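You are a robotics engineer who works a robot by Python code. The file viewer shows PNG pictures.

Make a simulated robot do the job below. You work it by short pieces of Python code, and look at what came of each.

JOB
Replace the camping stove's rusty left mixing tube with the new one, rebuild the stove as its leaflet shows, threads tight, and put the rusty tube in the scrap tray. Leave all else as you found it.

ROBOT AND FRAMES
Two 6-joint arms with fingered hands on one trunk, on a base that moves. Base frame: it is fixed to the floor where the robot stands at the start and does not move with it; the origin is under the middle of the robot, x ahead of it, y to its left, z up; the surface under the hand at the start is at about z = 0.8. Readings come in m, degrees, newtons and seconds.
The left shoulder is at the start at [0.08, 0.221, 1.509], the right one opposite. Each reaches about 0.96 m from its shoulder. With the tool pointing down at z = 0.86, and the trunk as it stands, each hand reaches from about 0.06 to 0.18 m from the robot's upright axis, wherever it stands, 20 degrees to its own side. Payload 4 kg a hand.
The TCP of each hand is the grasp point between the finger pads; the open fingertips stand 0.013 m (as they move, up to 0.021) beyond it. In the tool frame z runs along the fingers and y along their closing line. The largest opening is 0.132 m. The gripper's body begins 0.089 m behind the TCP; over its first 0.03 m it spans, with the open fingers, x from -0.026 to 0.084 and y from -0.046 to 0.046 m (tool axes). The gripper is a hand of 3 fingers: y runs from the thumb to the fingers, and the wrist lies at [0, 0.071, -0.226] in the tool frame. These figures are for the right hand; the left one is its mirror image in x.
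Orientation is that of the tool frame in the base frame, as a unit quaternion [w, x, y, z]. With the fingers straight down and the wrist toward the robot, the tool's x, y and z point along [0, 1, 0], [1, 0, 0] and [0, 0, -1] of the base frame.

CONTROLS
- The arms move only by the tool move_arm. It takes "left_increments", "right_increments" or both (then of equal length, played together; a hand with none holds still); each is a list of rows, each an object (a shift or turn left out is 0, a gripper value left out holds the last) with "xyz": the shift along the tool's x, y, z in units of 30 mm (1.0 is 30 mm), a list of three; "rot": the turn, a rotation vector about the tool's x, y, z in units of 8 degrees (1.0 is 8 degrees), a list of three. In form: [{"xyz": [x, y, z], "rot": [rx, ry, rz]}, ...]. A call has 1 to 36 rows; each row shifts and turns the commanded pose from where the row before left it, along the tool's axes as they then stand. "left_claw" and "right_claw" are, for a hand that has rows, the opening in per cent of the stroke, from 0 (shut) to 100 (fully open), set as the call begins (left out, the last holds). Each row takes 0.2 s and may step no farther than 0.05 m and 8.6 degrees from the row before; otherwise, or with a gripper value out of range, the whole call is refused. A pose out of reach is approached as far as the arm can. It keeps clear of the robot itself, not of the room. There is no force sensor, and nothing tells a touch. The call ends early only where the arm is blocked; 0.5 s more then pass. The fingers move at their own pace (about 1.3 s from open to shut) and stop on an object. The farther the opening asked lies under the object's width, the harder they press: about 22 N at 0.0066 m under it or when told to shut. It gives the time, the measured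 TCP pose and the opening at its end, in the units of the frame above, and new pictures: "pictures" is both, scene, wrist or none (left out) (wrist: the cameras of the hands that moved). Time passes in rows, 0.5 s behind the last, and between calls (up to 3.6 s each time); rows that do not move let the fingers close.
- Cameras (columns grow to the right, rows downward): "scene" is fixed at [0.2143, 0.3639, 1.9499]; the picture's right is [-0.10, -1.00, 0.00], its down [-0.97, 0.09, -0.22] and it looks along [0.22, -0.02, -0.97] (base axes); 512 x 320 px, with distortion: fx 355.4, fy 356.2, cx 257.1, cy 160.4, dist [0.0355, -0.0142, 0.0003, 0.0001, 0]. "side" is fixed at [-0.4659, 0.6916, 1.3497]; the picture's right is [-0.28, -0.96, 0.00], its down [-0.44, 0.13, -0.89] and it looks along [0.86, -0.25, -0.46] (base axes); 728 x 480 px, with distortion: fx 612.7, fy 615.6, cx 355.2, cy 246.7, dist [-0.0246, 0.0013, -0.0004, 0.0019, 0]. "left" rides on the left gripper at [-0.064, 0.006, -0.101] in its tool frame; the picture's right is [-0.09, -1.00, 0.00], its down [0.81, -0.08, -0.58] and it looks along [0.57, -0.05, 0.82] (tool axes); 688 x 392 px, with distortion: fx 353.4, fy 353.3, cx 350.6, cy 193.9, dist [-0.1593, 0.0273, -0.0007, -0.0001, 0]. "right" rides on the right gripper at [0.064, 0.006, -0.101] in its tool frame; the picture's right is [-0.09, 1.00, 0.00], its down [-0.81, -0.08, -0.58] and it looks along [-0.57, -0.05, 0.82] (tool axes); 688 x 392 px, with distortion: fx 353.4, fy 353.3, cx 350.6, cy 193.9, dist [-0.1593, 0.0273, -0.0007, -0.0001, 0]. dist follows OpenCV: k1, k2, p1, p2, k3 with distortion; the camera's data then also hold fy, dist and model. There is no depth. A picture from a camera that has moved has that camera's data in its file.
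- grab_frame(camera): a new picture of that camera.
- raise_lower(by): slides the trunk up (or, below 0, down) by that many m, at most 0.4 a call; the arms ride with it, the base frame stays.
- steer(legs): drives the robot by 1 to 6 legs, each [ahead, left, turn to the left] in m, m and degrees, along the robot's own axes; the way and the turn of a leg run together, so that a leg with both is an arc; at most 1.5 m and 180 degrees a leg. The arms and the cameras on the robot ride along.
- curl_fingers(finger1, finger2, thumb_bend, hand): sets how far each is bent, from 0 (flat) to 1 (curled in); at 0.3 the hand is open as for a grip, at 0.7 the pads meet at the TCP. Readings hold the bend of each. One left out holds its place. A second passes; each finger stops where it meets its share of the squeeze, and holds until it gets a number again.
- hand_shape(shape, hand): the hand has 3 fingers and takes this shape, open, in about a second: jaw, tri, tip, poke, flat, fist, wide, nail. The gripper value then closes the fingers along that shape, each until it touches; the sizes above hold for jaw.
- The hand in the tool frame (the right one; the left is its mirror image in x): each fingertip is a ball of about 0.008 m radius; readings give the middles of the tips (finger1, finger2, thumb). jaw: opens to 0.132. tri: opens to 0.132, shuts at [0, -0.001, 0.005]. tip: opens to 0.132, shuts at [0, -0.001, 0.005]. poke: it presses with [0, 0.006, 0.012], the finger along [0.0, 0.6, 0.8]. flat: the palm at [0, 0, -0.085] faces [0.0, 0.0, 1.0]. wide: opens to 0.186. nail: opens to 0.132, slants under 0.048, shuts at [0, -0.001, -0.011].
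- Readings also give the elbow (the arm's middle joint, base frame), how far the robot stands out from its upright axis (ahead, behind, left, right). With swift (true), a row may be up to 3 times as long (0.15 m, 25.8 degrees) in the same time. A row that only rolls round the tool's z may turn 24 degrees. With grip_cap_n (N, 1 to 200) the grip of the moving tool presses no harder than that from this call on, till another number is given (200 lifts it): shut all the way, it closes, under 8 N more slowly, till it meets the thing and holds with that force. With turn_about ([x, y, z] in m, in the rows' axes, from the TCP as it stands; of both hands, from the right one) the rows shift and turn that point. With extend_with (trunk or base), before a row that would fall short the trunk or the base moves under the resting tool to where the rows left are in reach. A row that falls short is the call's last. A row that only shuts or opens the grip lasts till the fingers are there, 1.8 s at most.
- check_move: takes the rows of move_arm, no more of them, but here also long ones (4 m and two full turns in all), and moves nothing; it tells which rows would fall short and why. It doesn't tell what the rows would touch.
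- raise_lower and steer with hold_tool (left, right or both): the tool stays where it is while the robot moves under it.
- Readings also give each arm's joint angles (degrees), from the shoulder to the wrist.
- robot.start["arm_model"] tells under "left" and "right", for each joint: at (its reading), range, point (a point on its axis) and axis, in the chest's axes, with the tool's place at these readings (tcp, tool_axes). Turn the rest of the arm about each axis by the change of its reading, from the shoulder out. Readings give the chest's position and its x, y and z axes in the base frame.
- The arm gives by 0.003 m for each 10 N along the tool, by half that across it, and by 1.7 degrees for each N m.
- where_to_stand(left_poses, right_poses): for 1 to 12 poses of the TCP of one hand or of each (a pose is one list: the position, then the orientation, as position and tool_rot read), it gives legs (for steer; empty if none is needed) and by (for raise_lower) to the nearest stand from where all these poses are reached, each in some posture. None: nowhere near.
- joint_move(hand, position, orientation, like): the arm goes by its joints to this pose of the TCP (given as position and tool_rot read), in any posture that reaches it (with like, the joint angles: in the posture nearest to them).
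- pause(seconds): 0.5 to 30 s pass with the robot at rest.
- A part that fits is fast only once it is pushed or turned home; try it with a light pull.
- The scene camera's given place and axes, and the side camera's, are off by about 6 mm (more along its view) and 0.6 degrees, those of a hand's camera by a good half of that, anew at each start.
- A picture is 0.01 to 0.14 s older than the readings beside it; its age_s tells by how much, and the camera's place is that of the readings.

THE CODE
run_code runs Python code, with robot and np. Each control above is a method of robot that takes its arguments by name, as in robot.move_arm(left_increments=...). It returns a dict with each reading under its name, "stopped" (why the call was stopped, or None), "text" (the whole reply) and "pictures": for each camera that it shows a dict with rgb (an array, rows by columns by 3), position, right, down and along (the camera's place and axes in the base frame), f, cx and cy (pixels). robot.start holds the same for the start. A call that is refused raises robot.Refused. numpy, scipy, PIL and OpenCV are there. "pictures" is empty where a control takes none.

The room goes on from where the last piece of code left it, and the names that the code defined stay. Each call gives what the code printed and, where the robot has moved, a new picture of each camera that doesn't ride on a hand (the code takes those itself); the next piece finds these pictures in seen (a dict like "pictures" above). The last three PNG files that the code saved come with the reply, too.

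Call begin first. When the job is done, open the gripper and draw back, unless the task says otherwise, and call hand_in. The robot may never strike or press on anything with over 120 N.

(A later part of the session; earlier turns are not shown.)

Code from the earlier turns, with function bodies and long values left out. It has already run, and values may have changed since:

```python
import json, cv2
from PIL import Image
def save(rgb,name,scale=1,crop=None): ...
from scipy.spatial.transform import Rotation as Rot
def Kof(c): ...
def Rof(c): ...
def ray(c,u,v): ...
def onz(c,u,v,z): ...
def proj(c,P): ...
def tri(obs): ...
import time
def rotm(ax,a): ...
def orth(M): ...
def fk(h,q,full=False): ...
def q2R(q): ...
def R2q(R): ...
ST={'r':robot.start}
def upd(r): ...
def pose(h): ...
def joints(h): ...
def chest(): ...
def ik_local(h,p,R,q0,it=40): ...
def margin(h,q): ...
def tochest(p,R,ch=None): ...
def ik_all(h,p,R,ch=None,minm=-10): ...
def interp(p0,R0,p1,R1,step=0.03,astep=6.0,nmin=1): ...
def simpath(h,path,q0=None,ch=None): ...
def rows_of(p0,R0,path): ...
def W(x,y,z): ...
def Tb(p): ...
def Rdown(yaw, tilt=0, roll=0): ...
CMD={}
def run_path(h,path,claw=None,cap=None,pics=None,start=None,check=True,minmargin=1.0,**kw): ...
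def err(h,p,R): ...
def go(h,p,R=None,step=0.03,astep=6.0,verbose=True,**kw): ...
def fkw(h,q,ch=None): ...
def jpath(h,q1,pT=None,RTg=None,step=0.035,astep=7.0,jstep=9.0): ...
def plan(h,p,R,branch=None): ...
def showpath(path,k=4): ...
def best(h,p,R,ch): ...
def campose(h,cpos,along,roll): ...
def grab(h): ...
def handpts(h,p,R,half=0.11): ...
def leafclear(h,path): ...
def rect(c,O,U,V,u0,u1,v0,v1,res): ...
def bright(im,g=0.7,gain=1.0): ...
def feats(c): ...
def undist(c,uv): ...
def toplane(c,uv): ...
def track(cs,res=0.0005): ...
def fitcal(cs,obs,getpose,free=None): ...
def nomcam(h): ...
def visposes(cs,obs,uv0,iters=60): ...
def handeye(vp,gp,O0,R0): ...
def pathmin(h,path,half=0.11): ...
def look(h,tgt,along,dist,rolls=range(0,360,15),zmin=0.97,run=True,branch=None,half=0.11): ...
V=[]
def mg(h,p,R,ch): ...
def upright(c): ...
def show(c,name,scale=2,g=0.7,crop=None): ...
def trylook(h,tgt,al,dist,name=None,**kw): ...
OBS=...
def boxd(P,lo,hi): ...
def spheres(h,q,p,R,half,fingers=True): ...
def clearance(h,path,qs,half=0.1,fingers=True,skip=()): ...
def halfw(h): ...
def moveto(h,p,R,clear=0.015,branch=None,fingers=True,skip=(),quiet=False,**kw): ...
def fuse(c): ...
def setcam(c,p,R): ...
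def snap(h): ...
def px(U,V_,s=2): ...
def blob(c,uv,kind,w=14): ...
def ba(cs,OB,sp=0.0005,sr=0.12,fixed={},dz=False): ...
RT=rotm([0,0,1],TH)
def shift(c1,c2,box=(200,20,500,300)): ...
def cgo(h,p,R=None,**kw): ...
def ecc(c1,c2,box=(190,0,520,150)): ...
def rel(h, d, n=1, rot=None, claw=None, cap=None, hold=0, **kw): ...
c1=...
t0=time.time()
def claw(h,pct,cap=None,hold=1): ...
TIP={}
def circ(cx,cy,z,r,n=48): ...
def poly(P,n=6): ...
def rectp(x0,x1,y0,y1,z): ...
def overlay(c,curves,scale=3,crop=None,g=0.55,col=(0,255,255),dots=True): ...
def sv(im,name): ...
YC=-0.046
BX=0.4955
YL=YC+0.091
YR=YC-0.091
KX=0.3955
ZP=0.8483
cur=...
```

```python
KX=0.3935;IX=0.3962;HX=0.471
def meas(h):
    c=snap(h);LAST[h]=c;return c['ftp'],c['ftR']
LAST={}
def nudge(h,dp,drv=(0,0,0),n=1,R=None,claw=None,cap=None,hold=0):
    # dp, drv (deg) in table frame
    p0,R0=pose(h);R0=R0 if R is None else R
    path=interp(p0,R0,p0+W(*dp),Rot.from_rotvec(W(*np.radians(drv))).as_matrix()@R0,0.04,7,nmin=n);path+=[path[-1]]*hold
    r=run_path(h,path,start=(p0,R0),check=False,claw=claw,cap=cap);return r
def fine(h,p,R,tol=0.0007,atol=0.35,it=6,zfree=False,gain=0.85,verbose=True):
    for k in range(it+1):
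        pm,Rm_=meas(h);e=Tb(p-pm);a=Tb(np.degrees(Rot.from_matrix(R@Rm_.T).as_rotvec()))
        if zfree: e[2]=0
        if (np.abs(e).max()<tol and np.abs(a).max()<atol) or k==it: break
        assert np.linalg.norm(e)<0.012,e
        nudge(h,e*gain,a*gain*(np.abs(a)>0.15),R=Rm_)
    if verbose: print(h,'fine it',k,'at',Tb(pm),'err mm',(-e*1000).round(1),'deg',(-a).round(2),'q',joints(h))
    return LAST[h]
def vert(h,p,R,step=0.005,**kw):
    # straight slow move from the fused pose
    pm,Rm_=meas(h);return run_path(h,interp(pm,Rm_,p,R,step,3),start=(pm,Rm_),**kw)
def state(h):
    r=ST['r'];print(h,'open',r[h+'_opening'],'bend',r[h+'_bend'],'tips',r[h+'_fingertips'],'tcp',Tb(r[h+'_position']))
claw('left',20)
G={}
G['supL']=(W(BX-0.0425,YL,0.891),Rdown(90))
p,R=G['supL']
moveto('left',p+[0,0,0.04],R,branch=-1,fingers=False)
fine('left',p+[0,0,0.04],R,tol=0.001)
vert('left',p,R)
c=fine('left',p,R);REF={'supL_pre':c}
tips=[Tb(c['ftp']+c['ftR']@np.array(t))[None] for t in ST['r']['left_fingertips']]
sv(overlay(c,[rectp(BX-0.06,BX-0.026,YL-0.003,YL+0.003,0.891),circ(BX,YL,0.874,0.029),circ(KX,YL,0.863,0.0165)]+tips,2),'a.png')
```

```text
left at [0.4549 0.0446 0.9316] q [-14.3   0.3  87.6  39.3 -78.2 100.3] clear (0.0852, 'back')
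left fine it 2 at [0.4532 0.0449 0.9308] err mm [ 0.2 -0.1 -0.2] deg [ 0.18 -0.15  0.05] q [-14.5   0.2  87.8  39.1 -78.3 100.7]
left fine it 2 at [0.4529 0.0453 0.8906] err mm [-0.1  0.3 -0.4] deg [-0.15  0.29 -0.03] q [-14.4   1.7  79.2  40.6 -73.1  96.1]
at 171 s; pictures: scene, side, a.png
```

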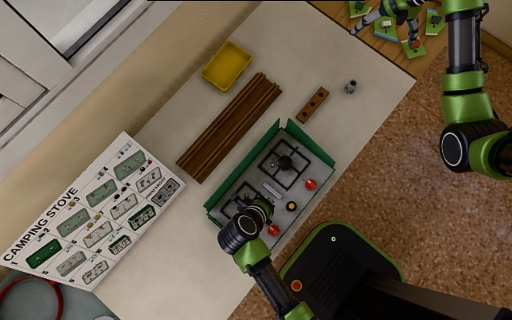

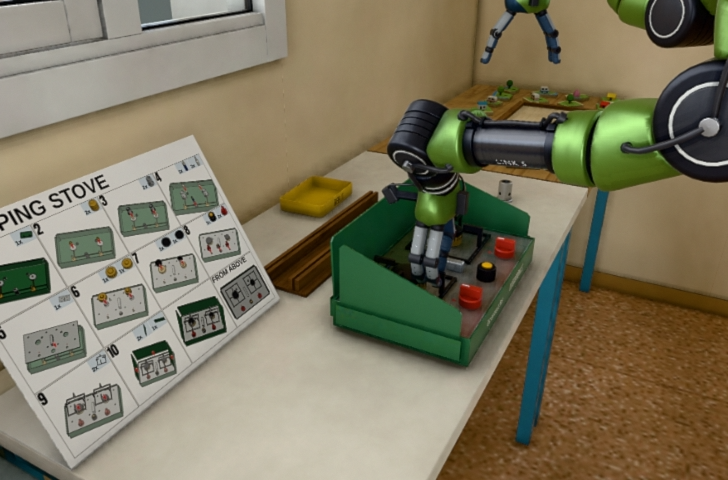

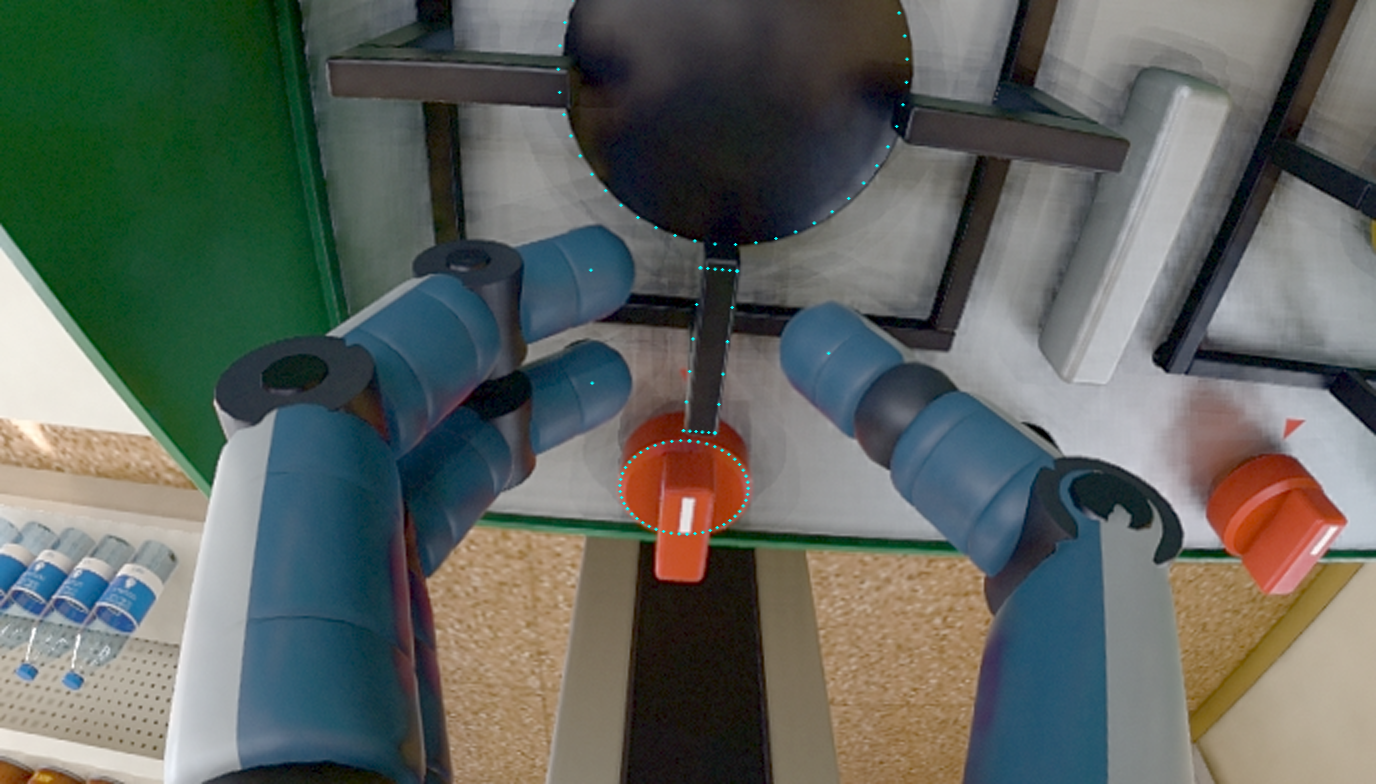

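```python
claw('left',0);state('left');c0=snap('left');REF['supL_grip']=c0
nudge('left',(0,0,0.012),n=6);state('left');c1=snap('left')
print(Tb(c0['ftp']),Tb(c1['ftp']))
sv(np.vstack([overlay(c,[],2,(100,0,688,260)) for c in (c0,c1)]),'a.png')
```

```text
left open 0.0028 bend [0.69, 0.69, 0.72] tips [[-0.0126, 0.0094, 0.0051], [0.0122, 0.0097, 0.0047], [-0.0007, -0.008, 0.0023]] tcp [0.4522 0.0442 0.8897]
left open 0.0025 bend [0.69, 0.69, 0.72] tips [[-0.0126, 0.0094, 0.0051], [0.0122, 0.0097, 0.0047], [-0.0007, -0.008, 0.0023]] tcp [0.4539 0.0447 0.9033]
[0.452  0.044  0.8896] [0.4539 0.0437 0.9035]
at 175 s; pictures: scene, side, a.png
```

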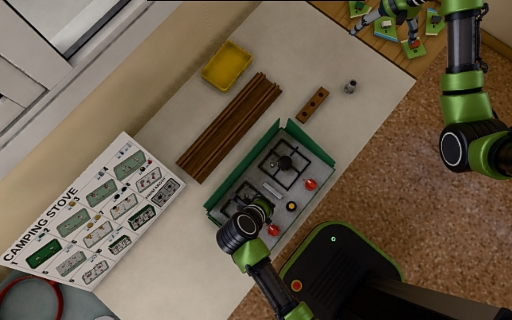

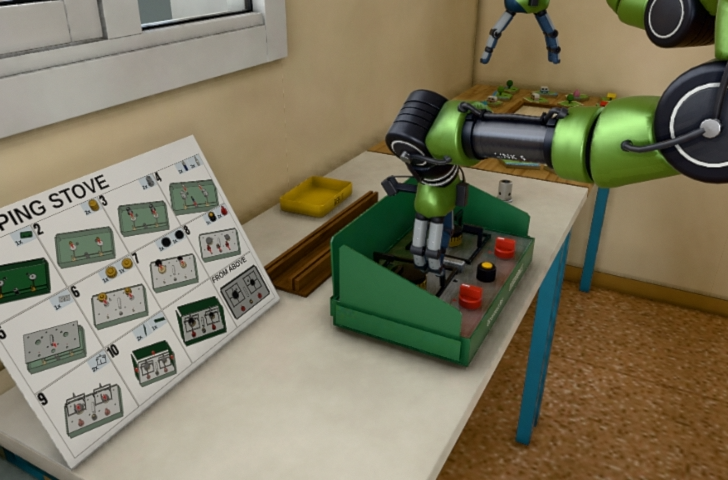

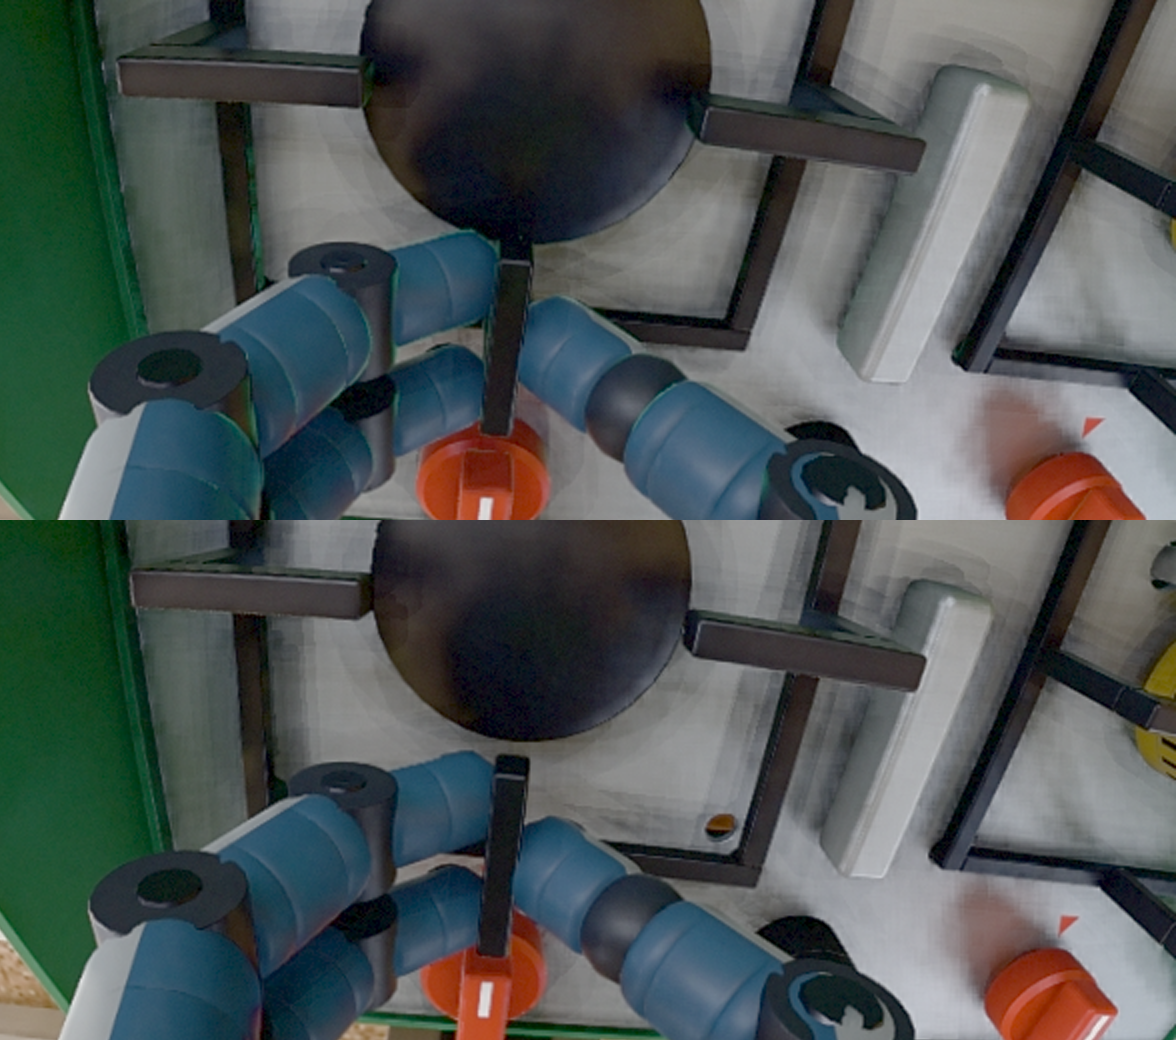

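```python
nudge('left',(0,0,0.05),n=10);state('left');c2=snap('left')
upd(robot.pause(seconds=3));c3=snap('left')
s=grab('side')
sv(np.vstack([overlay(c,[],2,(100,0,688,260)) for c in (c2,c3)]),'a.png')
sv(overlay(s,[],5,(340,170,540,330),g=0.7),'b.png')
```

```text
left open 0.0029 bend [0.69, 0.7, 0.72] tips [[-0.0126, 0.0094, 0.0051], [0.0122, 0.0097, 0.0047], [-0.0007, -0.008, 0.0023]] tcp [0.4508 0.0439 0.955 ]
at 180 s; pictures: scene, side, a.png, b.png
```

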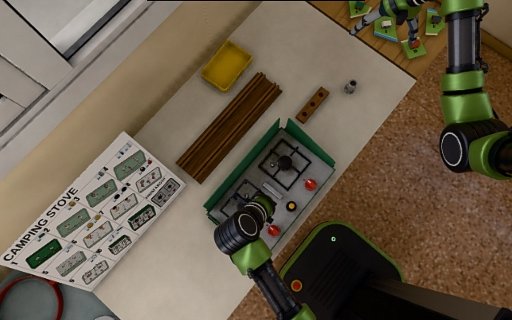

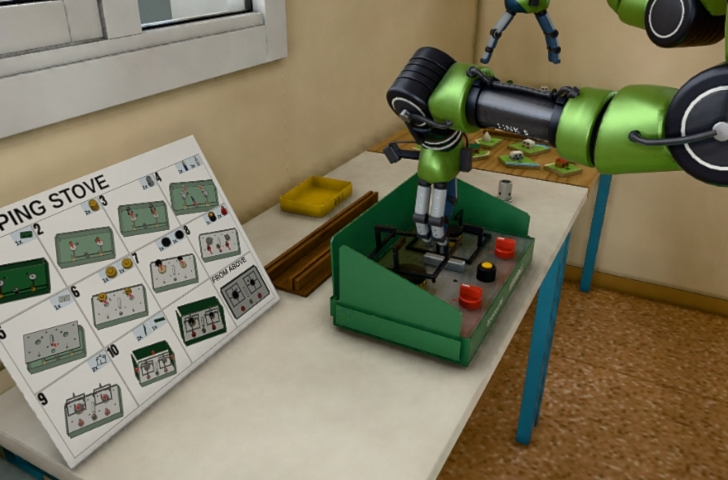

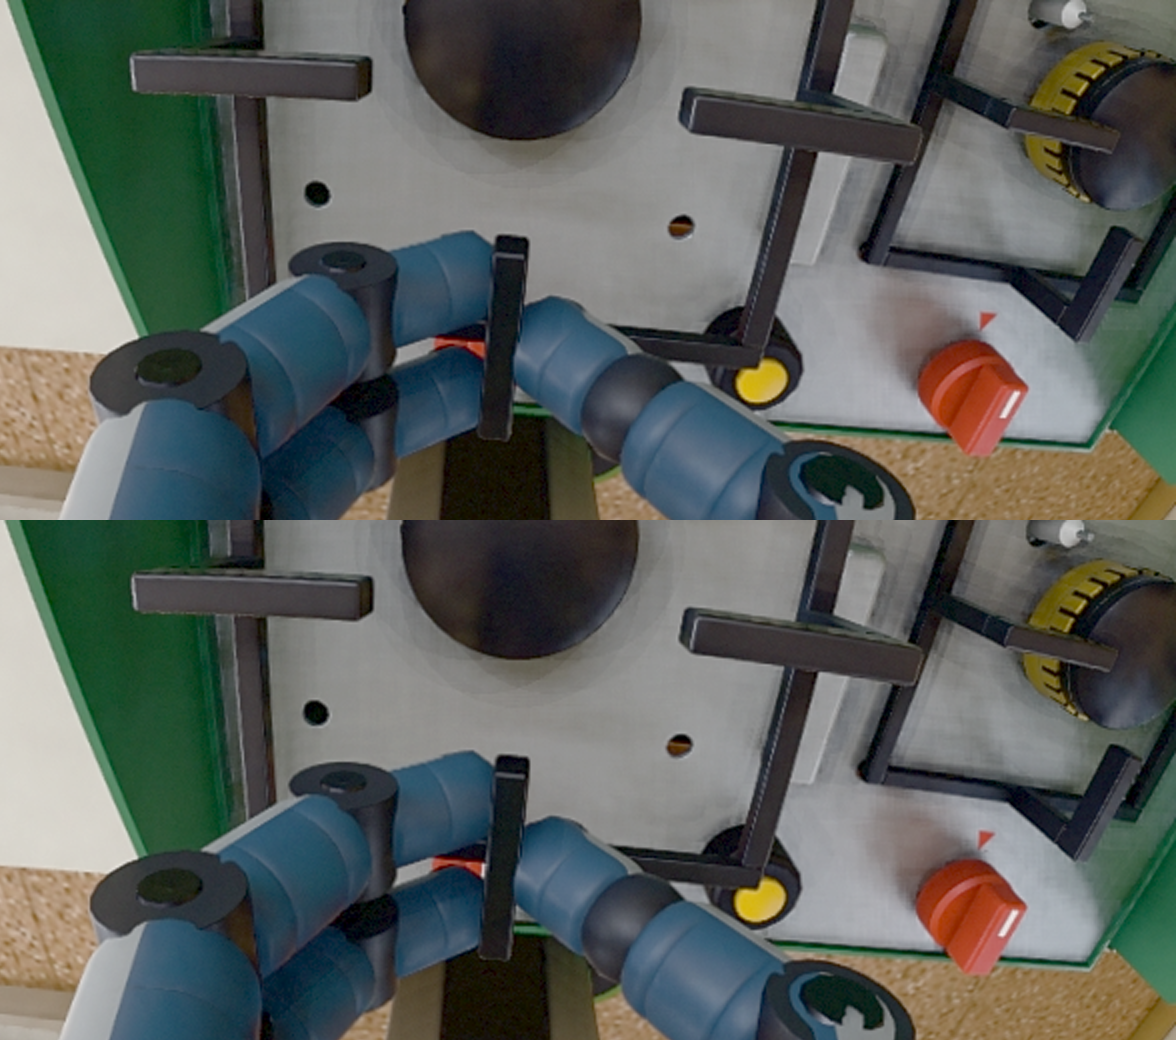

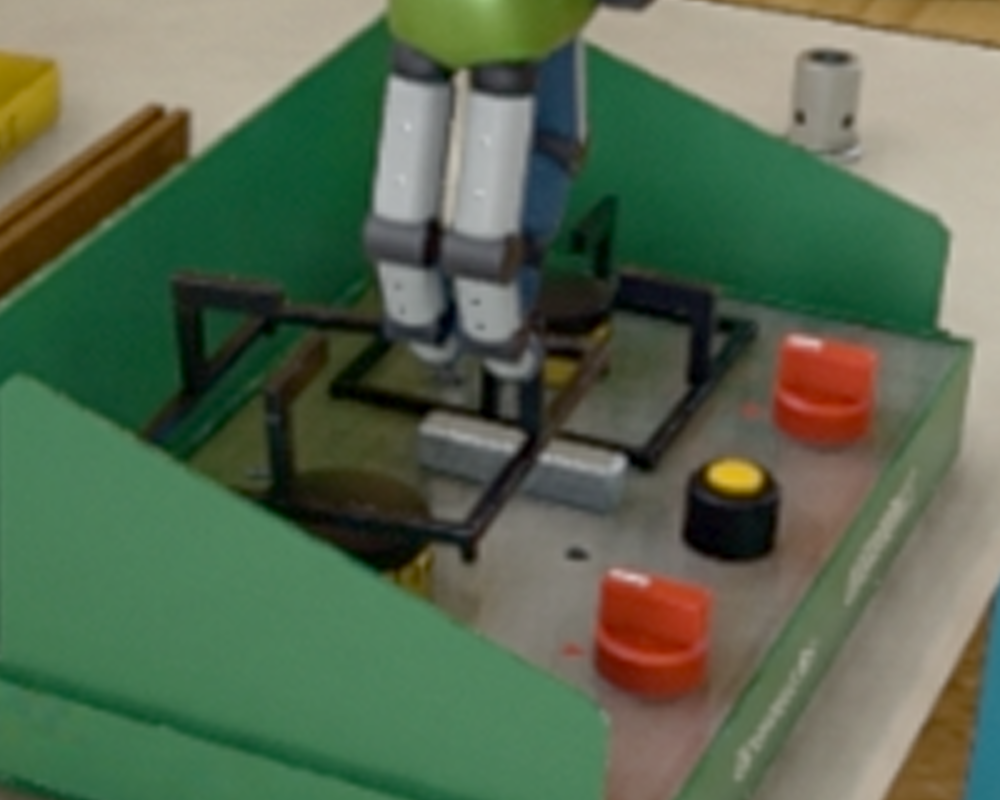

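```python
def trunk(z):
    by=z-chest()[0][2]
    if abs(by)>0.004:
        r=upd(robot.raise_lower(by=float(by)));CMD.pop('left',None);CMD.pop('right',None)
        if r['stopped']: print('STOPPED',r['stopped'])
def via(h,pts,step=0.025,astep=6,clear=0.008,**kw):
    p0,R0=meas(h);path=[];p,R=p0,R0
    for p1,R1 in pts:
        path+=interp(p,R,np.array(p1),R1,step,astep);p,R=np.array(p1),R1
    s=simpath(h,path);cl=clearance(h,path,s['qs'],halfw(h),False)
    assert cl[0]>clear,cl
    return run_path(h,path,start=(p0,R0),**kw)
R=Rdown(90)
PARK={'supL':W(0.5725,0.25,0.849)}
via('left',[(W(0.4525,YL,1.01),R),(W(0.50,0.25,1.01),R),(W(0.5725,0.25,0.96),R)])
trunk(1.52)
via('left',[(W(0.5725,0.25,0.862),R)],step=0.015)
c=fine('left',W(0.5725,0.25,0.862),R,tol=0.001)
sv(overlay(c,[],1.5),'a.png')
```

```text
left fine it 0 at [0.5718 0.249  0.8621] err mm [-0.7 -1.   0.1] deg [ 0.16 -0.18 -0.01] q [ 13.1  19.8  61.3  38.9 -90.5  75. ]
at 186 s; pictures: scene, side, a.png
```

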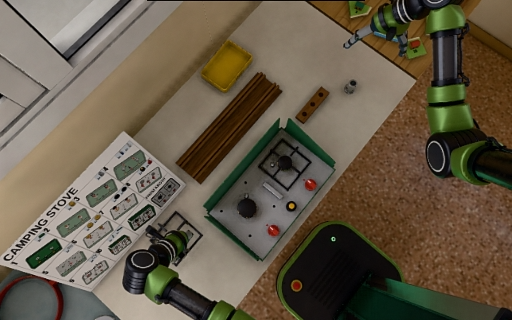

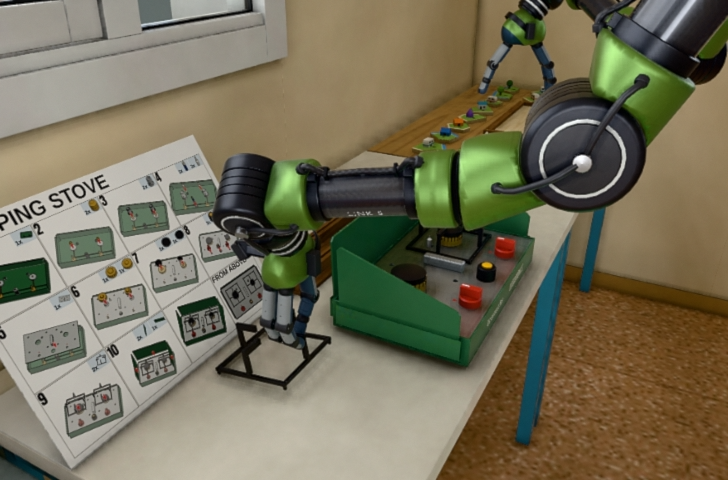

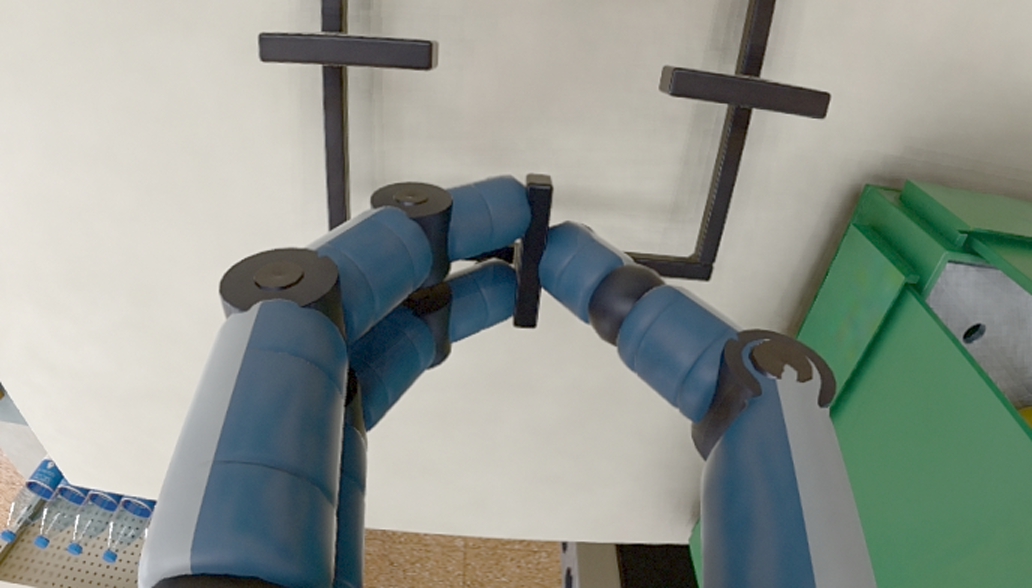

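```python
def gray(c): return cv2.cvtColor(np.asarray(c['rgb']),cv2.COLOR_RGB2GRAY).astype(np.float32)
def trk(c1,c2,uv,w=8,s=14):
    a,b=gray(c1),gray(c2);x,y=int(round(uv[0])),int(round(uv[1]));P=w+s
    a=cv2.copyMakeBorder(a,P,P,P,P,cv2.BORDER_REPLICATE);b=cv2.copyMakeBorder(b,P,P,P,P,cv2.BORDER_REPLICATE);x+=P;y+=P
    m=cv2.matchTemplate(b[y-P:y+P+1,x-P:x+P+1],a[y-w:y+w+1,x-w:x+w+1],cv2.TM_CCOEFF_NORMED)
    _,mx,_,(i,j)=cv2.minMaxLoc(m);di=dj=0
    if 0<i<2*s and 0<j<2*s:
        di=0.5*(m[j,i-1]-m[j,i+1])/(m[j,i-1]-2*m[j,i]+m[j,i+1]);dj=0.5*(m[j-1,i]-m[j+1,i])/(m[j-1,i]-2*m[j,i]+m[j+1,i])
    return np.array([i+di-s,j+dj-s,mx]).round(1)
def lower(h,pts,n,dz=0.002,c0=None):
    c0=c0 or snap(h)
    for k in range(n):
        nudge(h,(0,0,-dz));c=snap(h);print(Tb(c['ftp']),*[trk(c0,c,u)[:2] for u in pts])
    return c
c0=c
c=lower('left',[(175,32),(551,70),(472,184),(350,215)],7,c0=c0)
sv(overlay(c,[],1.5),'a.png')
```

```text
[0.5719 0.2507 0.8609] [-0.9 -0.1] [0.9 0.3] [-0.  -1.1] [-0.1 -0.1]
[0.5724 0.2508 0.8589] [-2.   0.6] [2.2 1.6] [ 0.3 -2.6] [-0.1 -0.3]
[0.5722 0.2503 0.8566] [-2.3 -0.3] [4.1 3.8] [-0.2 -3.5] [-0.5 -0.6]
[0.5711 0.2499 0.855 ] [-4.9  0.2] [6.2 5.1] [-0.2 -6.3] [-0.4 -1. ]
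[0.5716 0.2482 0.8522] [-6.2  2.1] [7.1 5.6] [ 0.2 -7.7] [-0.4 -1. ]
[0.5716 0.2498 0.8497] [-7.   2.5] [8.8 7. ] [ 0.1 -8.8] [-0.6 -1.2]
[0.5718 0.2491 0.8485] [-8.3  3.6] [9.7 7.6] [  0.2 -10.1] [-0.8 -1.7]
at 191 s; pictures: scene, side, a.png
```

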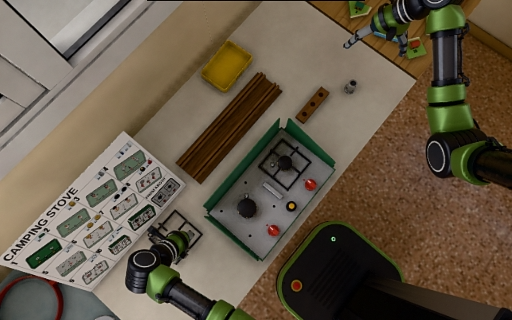

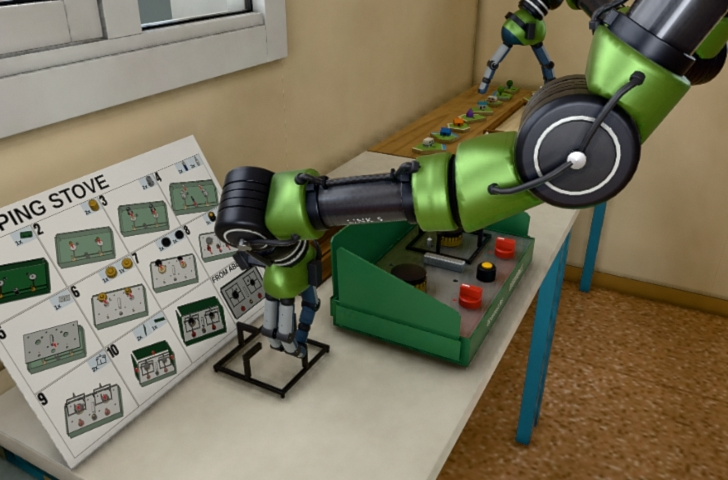

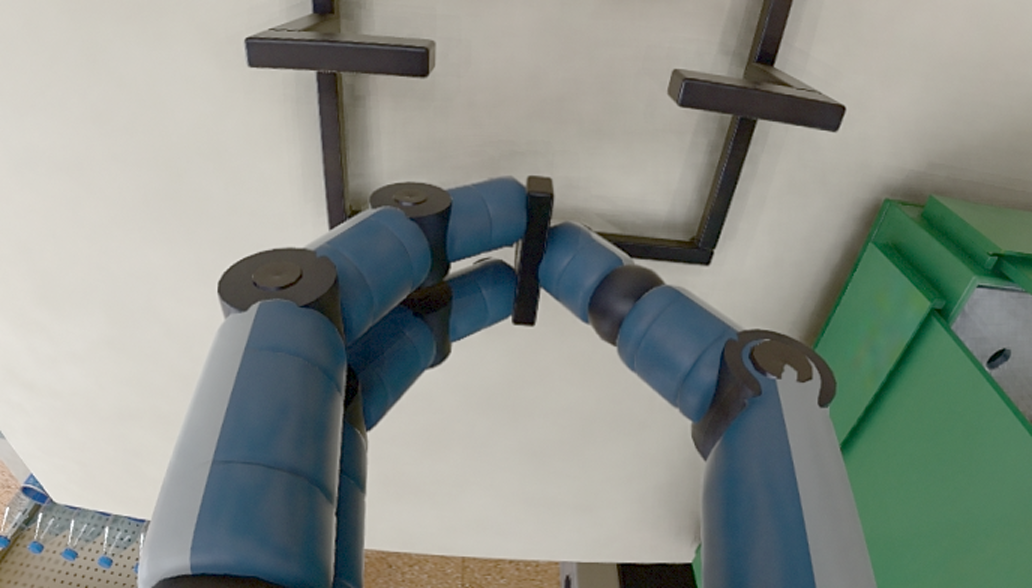

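```python
nudge('left',(0,0,-0.001));claw('left',20);c=snap('left');REF['supL_park']=c;print(Tb(c['ftp']))
ia=overlay(c,[],1.5,(100,0,688,230))
nudge('left',(0,0,0.05),n=4)
OBS['supL']=([0.555,0.19,0.8],[0.675,0.31,0.85])
trunk(1.583)
R=Rdown(90);G['supR']=(W(BX-0.0415,YR,0.891),R);p=G['supR'][0]
via('left',[(W(0.5,0.25,1.0),R),(W(0.454,YR+0.05,1.0),R),(p+[0,0,0.04],R)],step=0.035)
fine('left',p+[0,0,0.04],R,tol=0.001)
vert('left',p,R)
c=fine('left',p,R);REF['supR_pre']=c
tips=[Tb(c['ftp']+c['ftR']@np.array(t))[None] for t in ST['r']['left_fingertips']]
sv(np.vstack([ia,overlay(c,[rectp(BX-0.06,BX-0.026,YR-0.003,YR+0.003,0.891),circ(BX,YR,0.874,0.022),circ(KX,YR,0.863,0.0165)]+tips,1.5,(100,0,688,300))]),'a.png')
```

```text
[0.5711 0.2495 0.8477]
left fine it 3 at [ 0.4543 -0.137   0.9308] err mm [ 0.3  0.  -0.2] deg [-0.03 -0.24 -0.04] q [-36.6  13.7  71.4  34.8 -62.5 117.3]
left fine it 1 at [ 0.4543 -0.1374  0.8911] err mm [ 0.3 -0.4  0.1] deg [-0.07  0.32 -0.15] q [-36.4  16.   61.2  38.  -56.5 111.9]
at 204 s; pictures: scene, side, a.png
```

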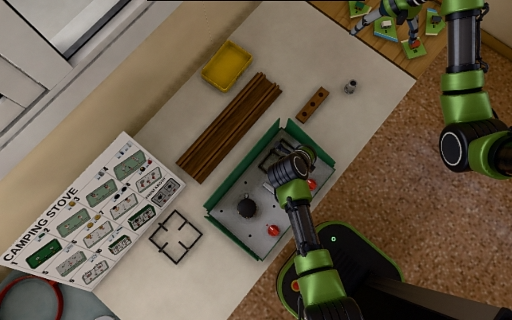

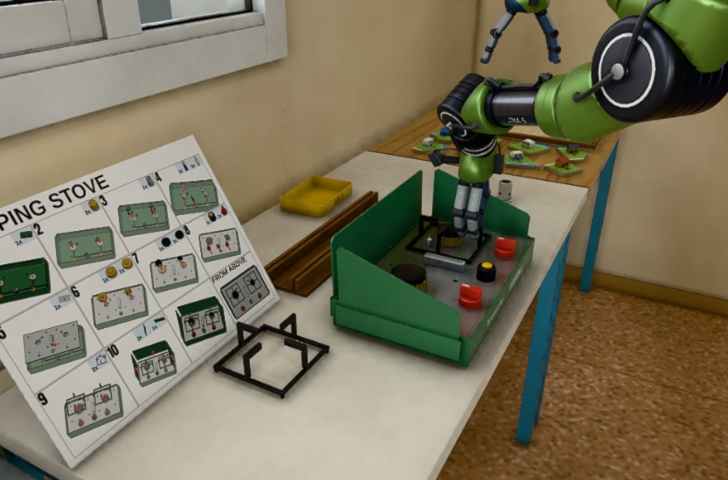

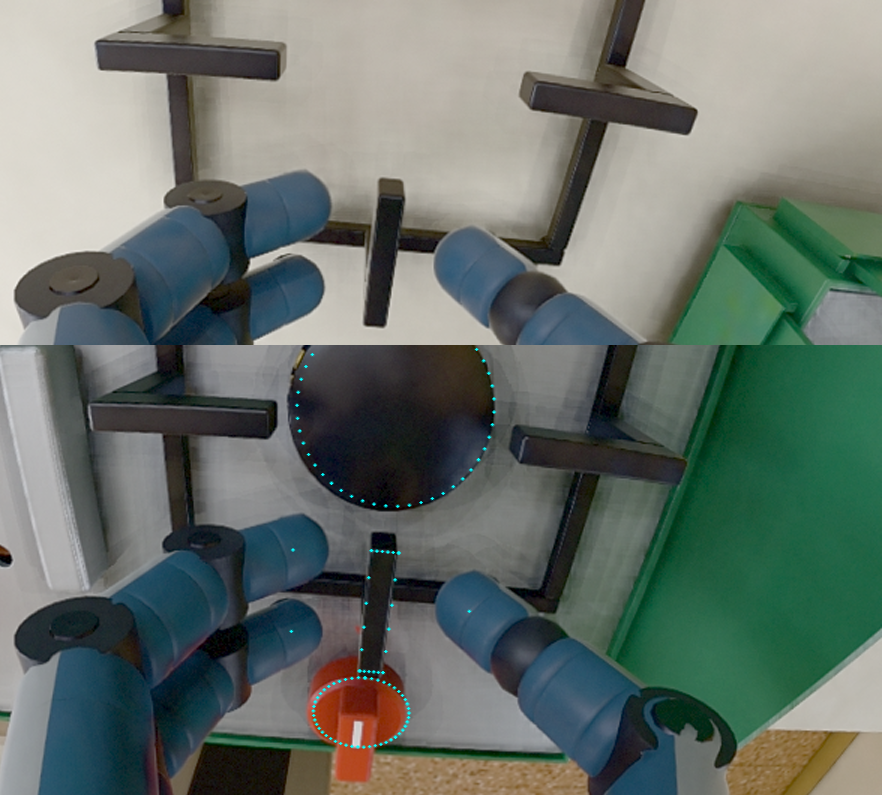

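```python
claw('left',0);state('left');c0=snap('left');REF['supR_grip']=c0
PT=[(163,44),(553,78),(470,173)]
def rep(tag,c0,pts,h='left'):
    c=snap(h);print(tag,Tb(c['ftp']),ST['r'][h+'_opening'],*[trk(c0,c,u) for u in pts]);return c
nudge('left',(0,0,0.014),n=7);rep('lift',c0,PT)
nudge('left',(0,0,0.05),n=8);c1=rep('up',c0,PT)
via('left',[(W(0.454,YR+0.02,1.015),R),(W(0.47,0.2,1.015),R),(W(0.54,0.3,1.0),R),(W(0.5725,0.40,0.96),R)],step=0.018);rep('over',c0,PT)
trunk(1.50);rep('trunk',c0,PT)
via('left',[(W(0.5725,0.40,0.866),R)],step=0.012)
c=fine('left',W(0.5725,0.40,0.866),R,tol=0.001);rep('low',c0,PT)
sv(np.vstack([overlay(k,[],1.5,(100,0,688,230)) for k in (c0,c1,c)]),'a.png')
```

```text
left open 0.0012 bend [0.7, 0.7, 0.69] tips [[-0.0127, 0.0092, 0.0054], [0.0118, 0.0084, 0.0066], [-0.0001, -0.0092, 0.0045]] tcp [ 0.4532 -0.1367  0.8915]
lift [ 0.4561 -0.1352  0.9023] 0.0017 [ 8.9 -2.1  0.7] [ 1.4 -1.8  0.7] [ 8.1 10.6  0.9]
up [ 0.4534 -0.137   0.9545] 0.0021 [-14.   -6.    0.2] [ 0.7 -4.3  0.8] [ 9.2 12.5  0.9]
over [0.5723 0.3997 0.9585] 0.0021 [ 3.  14.   0.3] [-0.9 -4.8  0.8] [ 7.  14.   0.9]
trunk [0.5725 0.3995 0.8782] 0.0021 [-14.   -3.    0.2] [-0.6 -4.3  0.7] [ 7.  14.   0.8]
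left fine it 0 at [0.5726 0.3998 0.8663] err mm [ 0.1 -0.2  0.3] deg [-0.14 -0.1  -0.08] q [ 28.7  29.4  49.5  35.3 -98.2  61.4]
low [0.5726 0.3998 0.8663] 0.0021 [-14.  -12.    0.2] [-14.   -7.    0.8] [ 7.  14.   0.8]
at 220 s; pictures: scene, side, a.png
```

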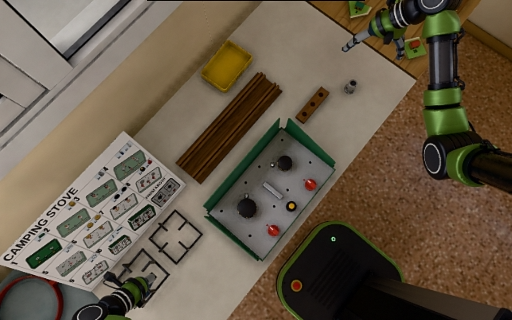

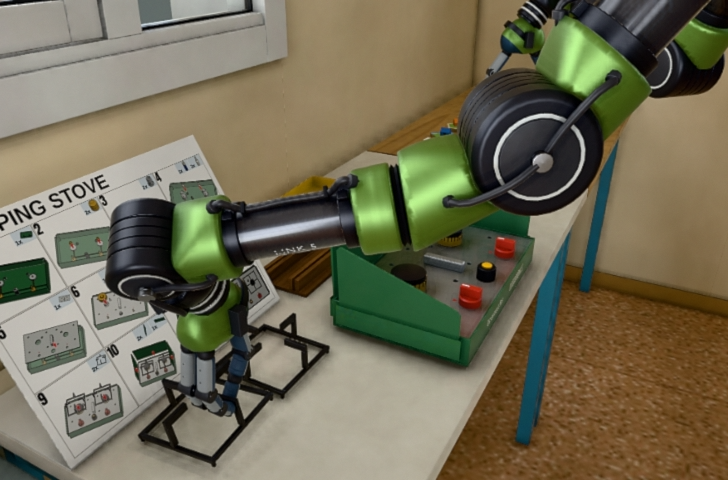

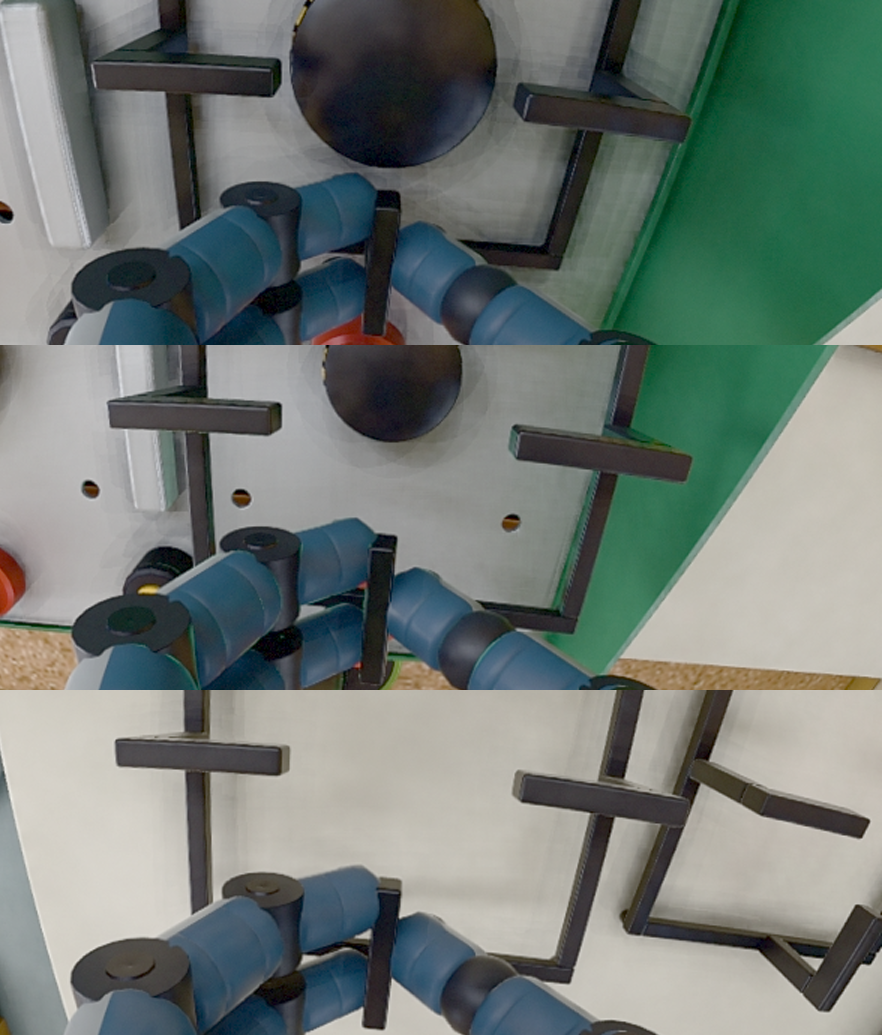

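```python
PARK['supR']=W(0.5725,0.40,0.848)
vert('left',PARK['supR'],R,step=0.0025);c=fine('left',PARK['supR'],R,tol=0.001,it=2)
ia=overlay(c,[],1.5,(100,0,688,230))
claw('left',22);c=snap('left');REF['supR_park']=c
ib=overlay(c,[],1.5,(100,0,688,230))
nudge('left',(0,0,0.05),n=4)
OBS['supR']=([0.555,0.34,0.8],[0.675,0.46,0.85])
trunk(1.583)
G['knobL']=(W(KX,YL,0.8775),R);p=G['knobL'][0]
via('left',[(W(0.48,0.25,0.985),R),(W(KX,YL,0.985),R),(p+[0,0,0.04],R)],step=0.035)
fine('left',p+[0,0,0.04],R,tol=0.001)
vert('left',p,R)
c=fine('left',p,R);REF['knobL_pre']=c
def tipdots(c): return [Tb(c['ftp']+c['ftR']@np.array(t))[None] for t in ST['r'][c['h']+'_fingertips']]
def knobm(x,y,dz=0): return [rectp(x-0.0155,x+0.0155,y-0.0055,y+0.0055,0.8795+dz),circ(x,y,0.863+dz,0.0165)]
sv(np.vstack([ia,ib,overlay(c,knobm(KX,YL)+tipdots(c),1.5,(100,0,688,300))]),'a.png')
```

```text
left fine it 1 at [0.5731 0.3995 0.8478] err mm [ 0.6 -0.5 -0.2] deg [-0.02 -0.21  0.03] q [ 28.7  31.1  43.4  35.1 -94.4  58.9]
left fine it 2 at [0.3942 0.0451 0.9179] err mm [0.7 0.1 0.4] deg [-0.31  0.11 -0.11] q [-17.   -8.1  94.1  39.5 -75.4 101.4]
left fine it 3 at [0.3929 0.045  0.8778] err mm [-0.6 -0.   0.3] deg [-0.09  0.29 -0.1 ] q [-17.1  -6.5  85.6  40.7 -70.1  97.1]
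at 236 s; pictures: scene, side, a.png
```

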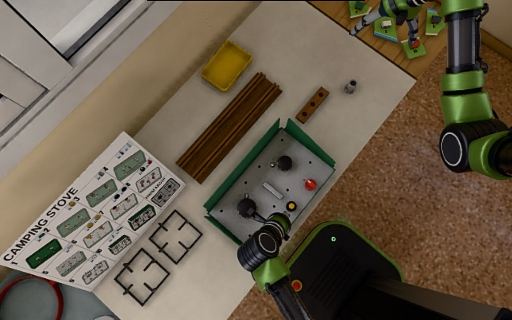

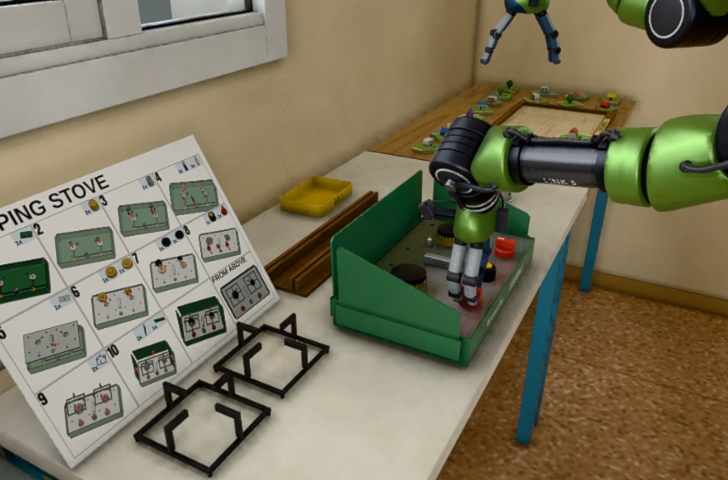

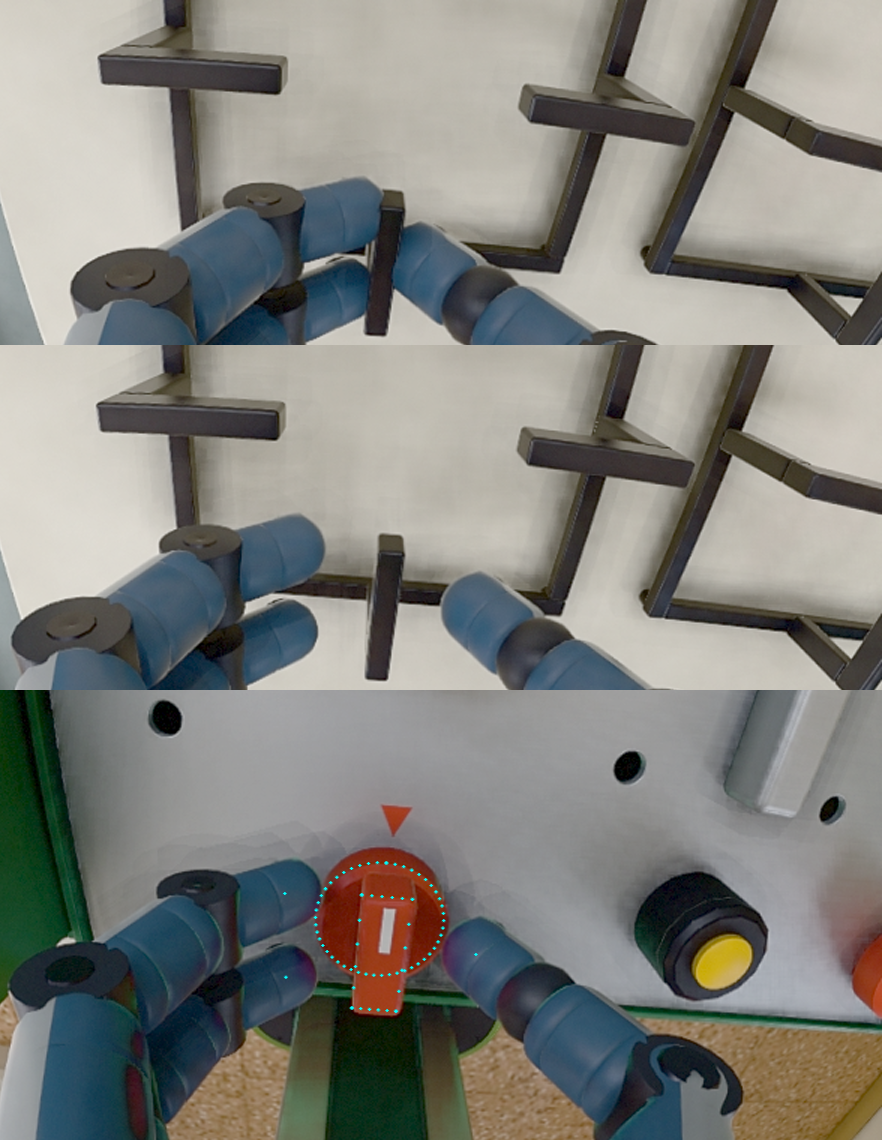

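```python
claw('left',0);state('left');c0=snap('left');REF['knobL_grip']=c0;s0=grab('side')
PT=[(358,160),(364,79),(519,51)]
for k in range(5):
    nudge('left',(0,0,0.003),n=2);c=rep('pull',c0,PT);print('   stove',trk(s0,grab('side'),(467,362)))
sv(np.vstack([overlay(k,[],2,(200,20,640,240)) for k in (c0,c)]),'a.png')
```

```text
left open 0.0124 bend [0.67, 0.67, 0.66] tips [[-0.0115, 0.0134, 0.0056], [0.0117, 0.0144, 0.0044], [-0.0003, -0.0149, 0.0042]] tcp [0.3944 0.0445 0.8788]
pull [0.3943 0.0447 0.8785] 0.0113 [ 0.  -2.9  1. ] [ 0.1 -0.4  1. ] [-0.8 -0.1  1. ]
   stove [0.1 0.1 1. ]
pull [0.3939 0.0441 0.8799] 0.0089 [-1.   1.2  1. ] [-0.3 -1.   1. ] [-1.5 -0.6  1. ]
   stove [0.1 0.  1. ]
pull [0.3938 0.0452 0.8865] 0.0098 [-3.1 -2.5  1. ] [ 1.  -4.6  1. ] [-5.8 -3.6  0.9]
   stove [0.1 0.  1. ]
pull [0.3937 0.0451 0.8886] 0.0098 [-3.1 -2.5  1. ] [ 0.7 -7.6  0.9] [-8.7 -6.   1. ]
   stove [0.1 0.  1. ]
pull [0.3945 0.0457 0.892 ] 0.0098 [-3.1 -2.5  1. ] [ 0.  -8.2  1. ] [-11.7  -6.    0.9]
   stove [0.1 0.1 1. ]
at 242 s; pictures: scene, side, a.png
```

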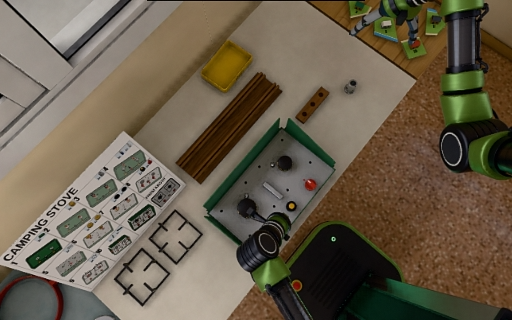

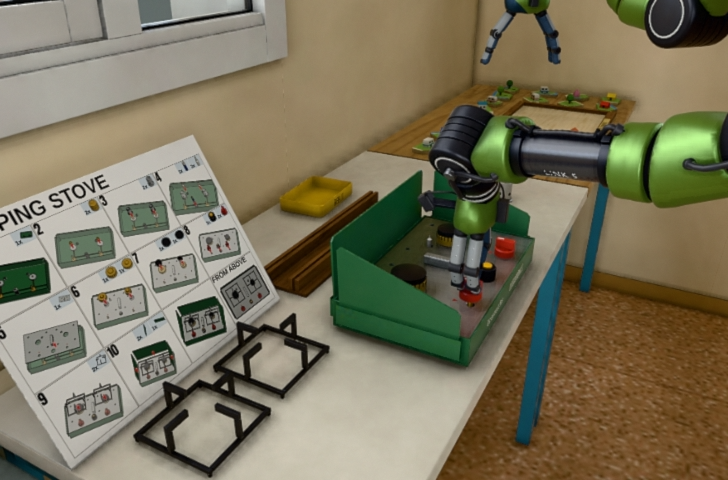

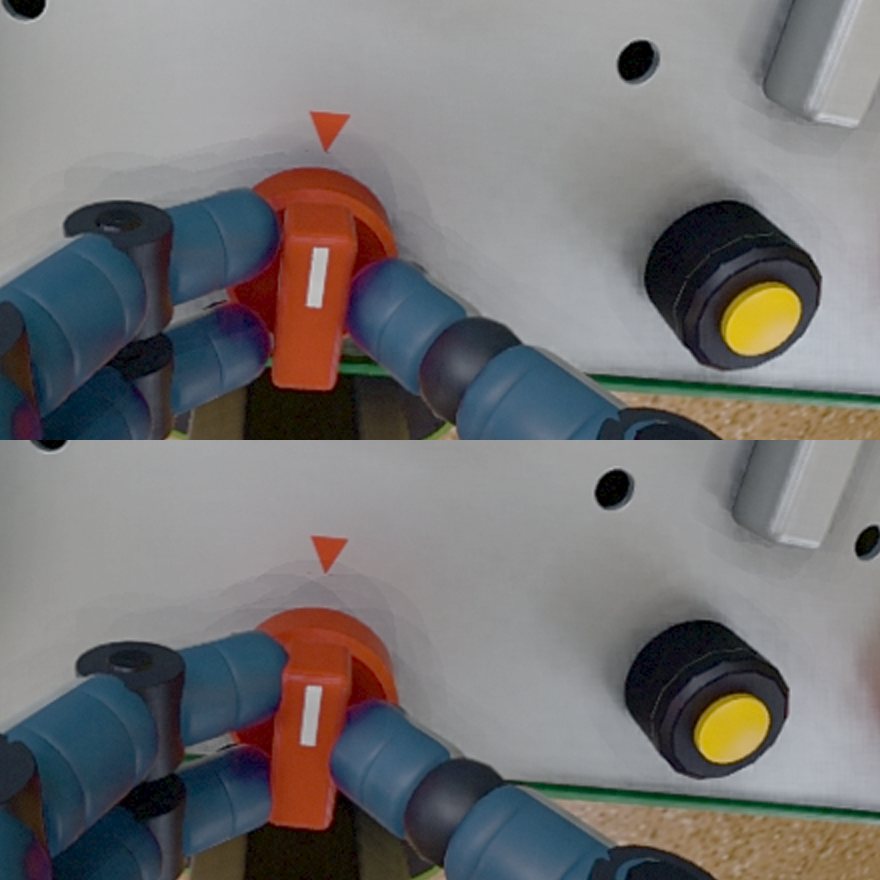

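```python
nudge('left',(0,0,0.012),n=4);nudge('left',(0,0,0.04),n=4);c1=rep('up',c0,PT[:1]);REF['stemL']=c1
s=grab('side')
sv(np.hstack([overlay(c1,[],3,(240,0,480,200)),overlay(s,[],6,(430,230,530,330),g=0.7)]),'a.png')
PARK['knobL']=W(0.435,0.25,0.828)
via('left',[(W(KX+0.01,YL+0.02,0.965),R),(W(0.42,0.25,0.965),R),(W(0.435,0.25,0.84),R)],step=0.025)
c=fine('left',W(0.435,0.25,0.836),R,tol=0.001)
c=lower('left',[(356,158),(355,108)],5)
```

```text
up [0.3936 0.0436 0.9443] 0.0098 [-3.  -2.9  1. ]
left fine it 2 at [0.4351 0.2509 0.8361] err mm [0.1 0.9 0.1] deg [ 0.08 -0.12 -0.05] q [ 17.6   2.   69.3  38.2 -85.6  65.5]
[0.4359 0.2498 0.8342] [0.  0.1] [-0. -0.]
[0.436  0.2502 0.8313] [0.  0.1] [-0.1 -0.1]
[0.4357 0.2504 0.8301] [ 1.  -0.7] [-0.5 -0.2]
[0.4353 0.2508 0.8274] [ 1.1 -0.6] [-0.5 -0.2]
[0.4351 0.249  0.8269] [2.1 1.4] [-0.9 -0.1]
at 252 s; pictures: scene, side, a.png
```

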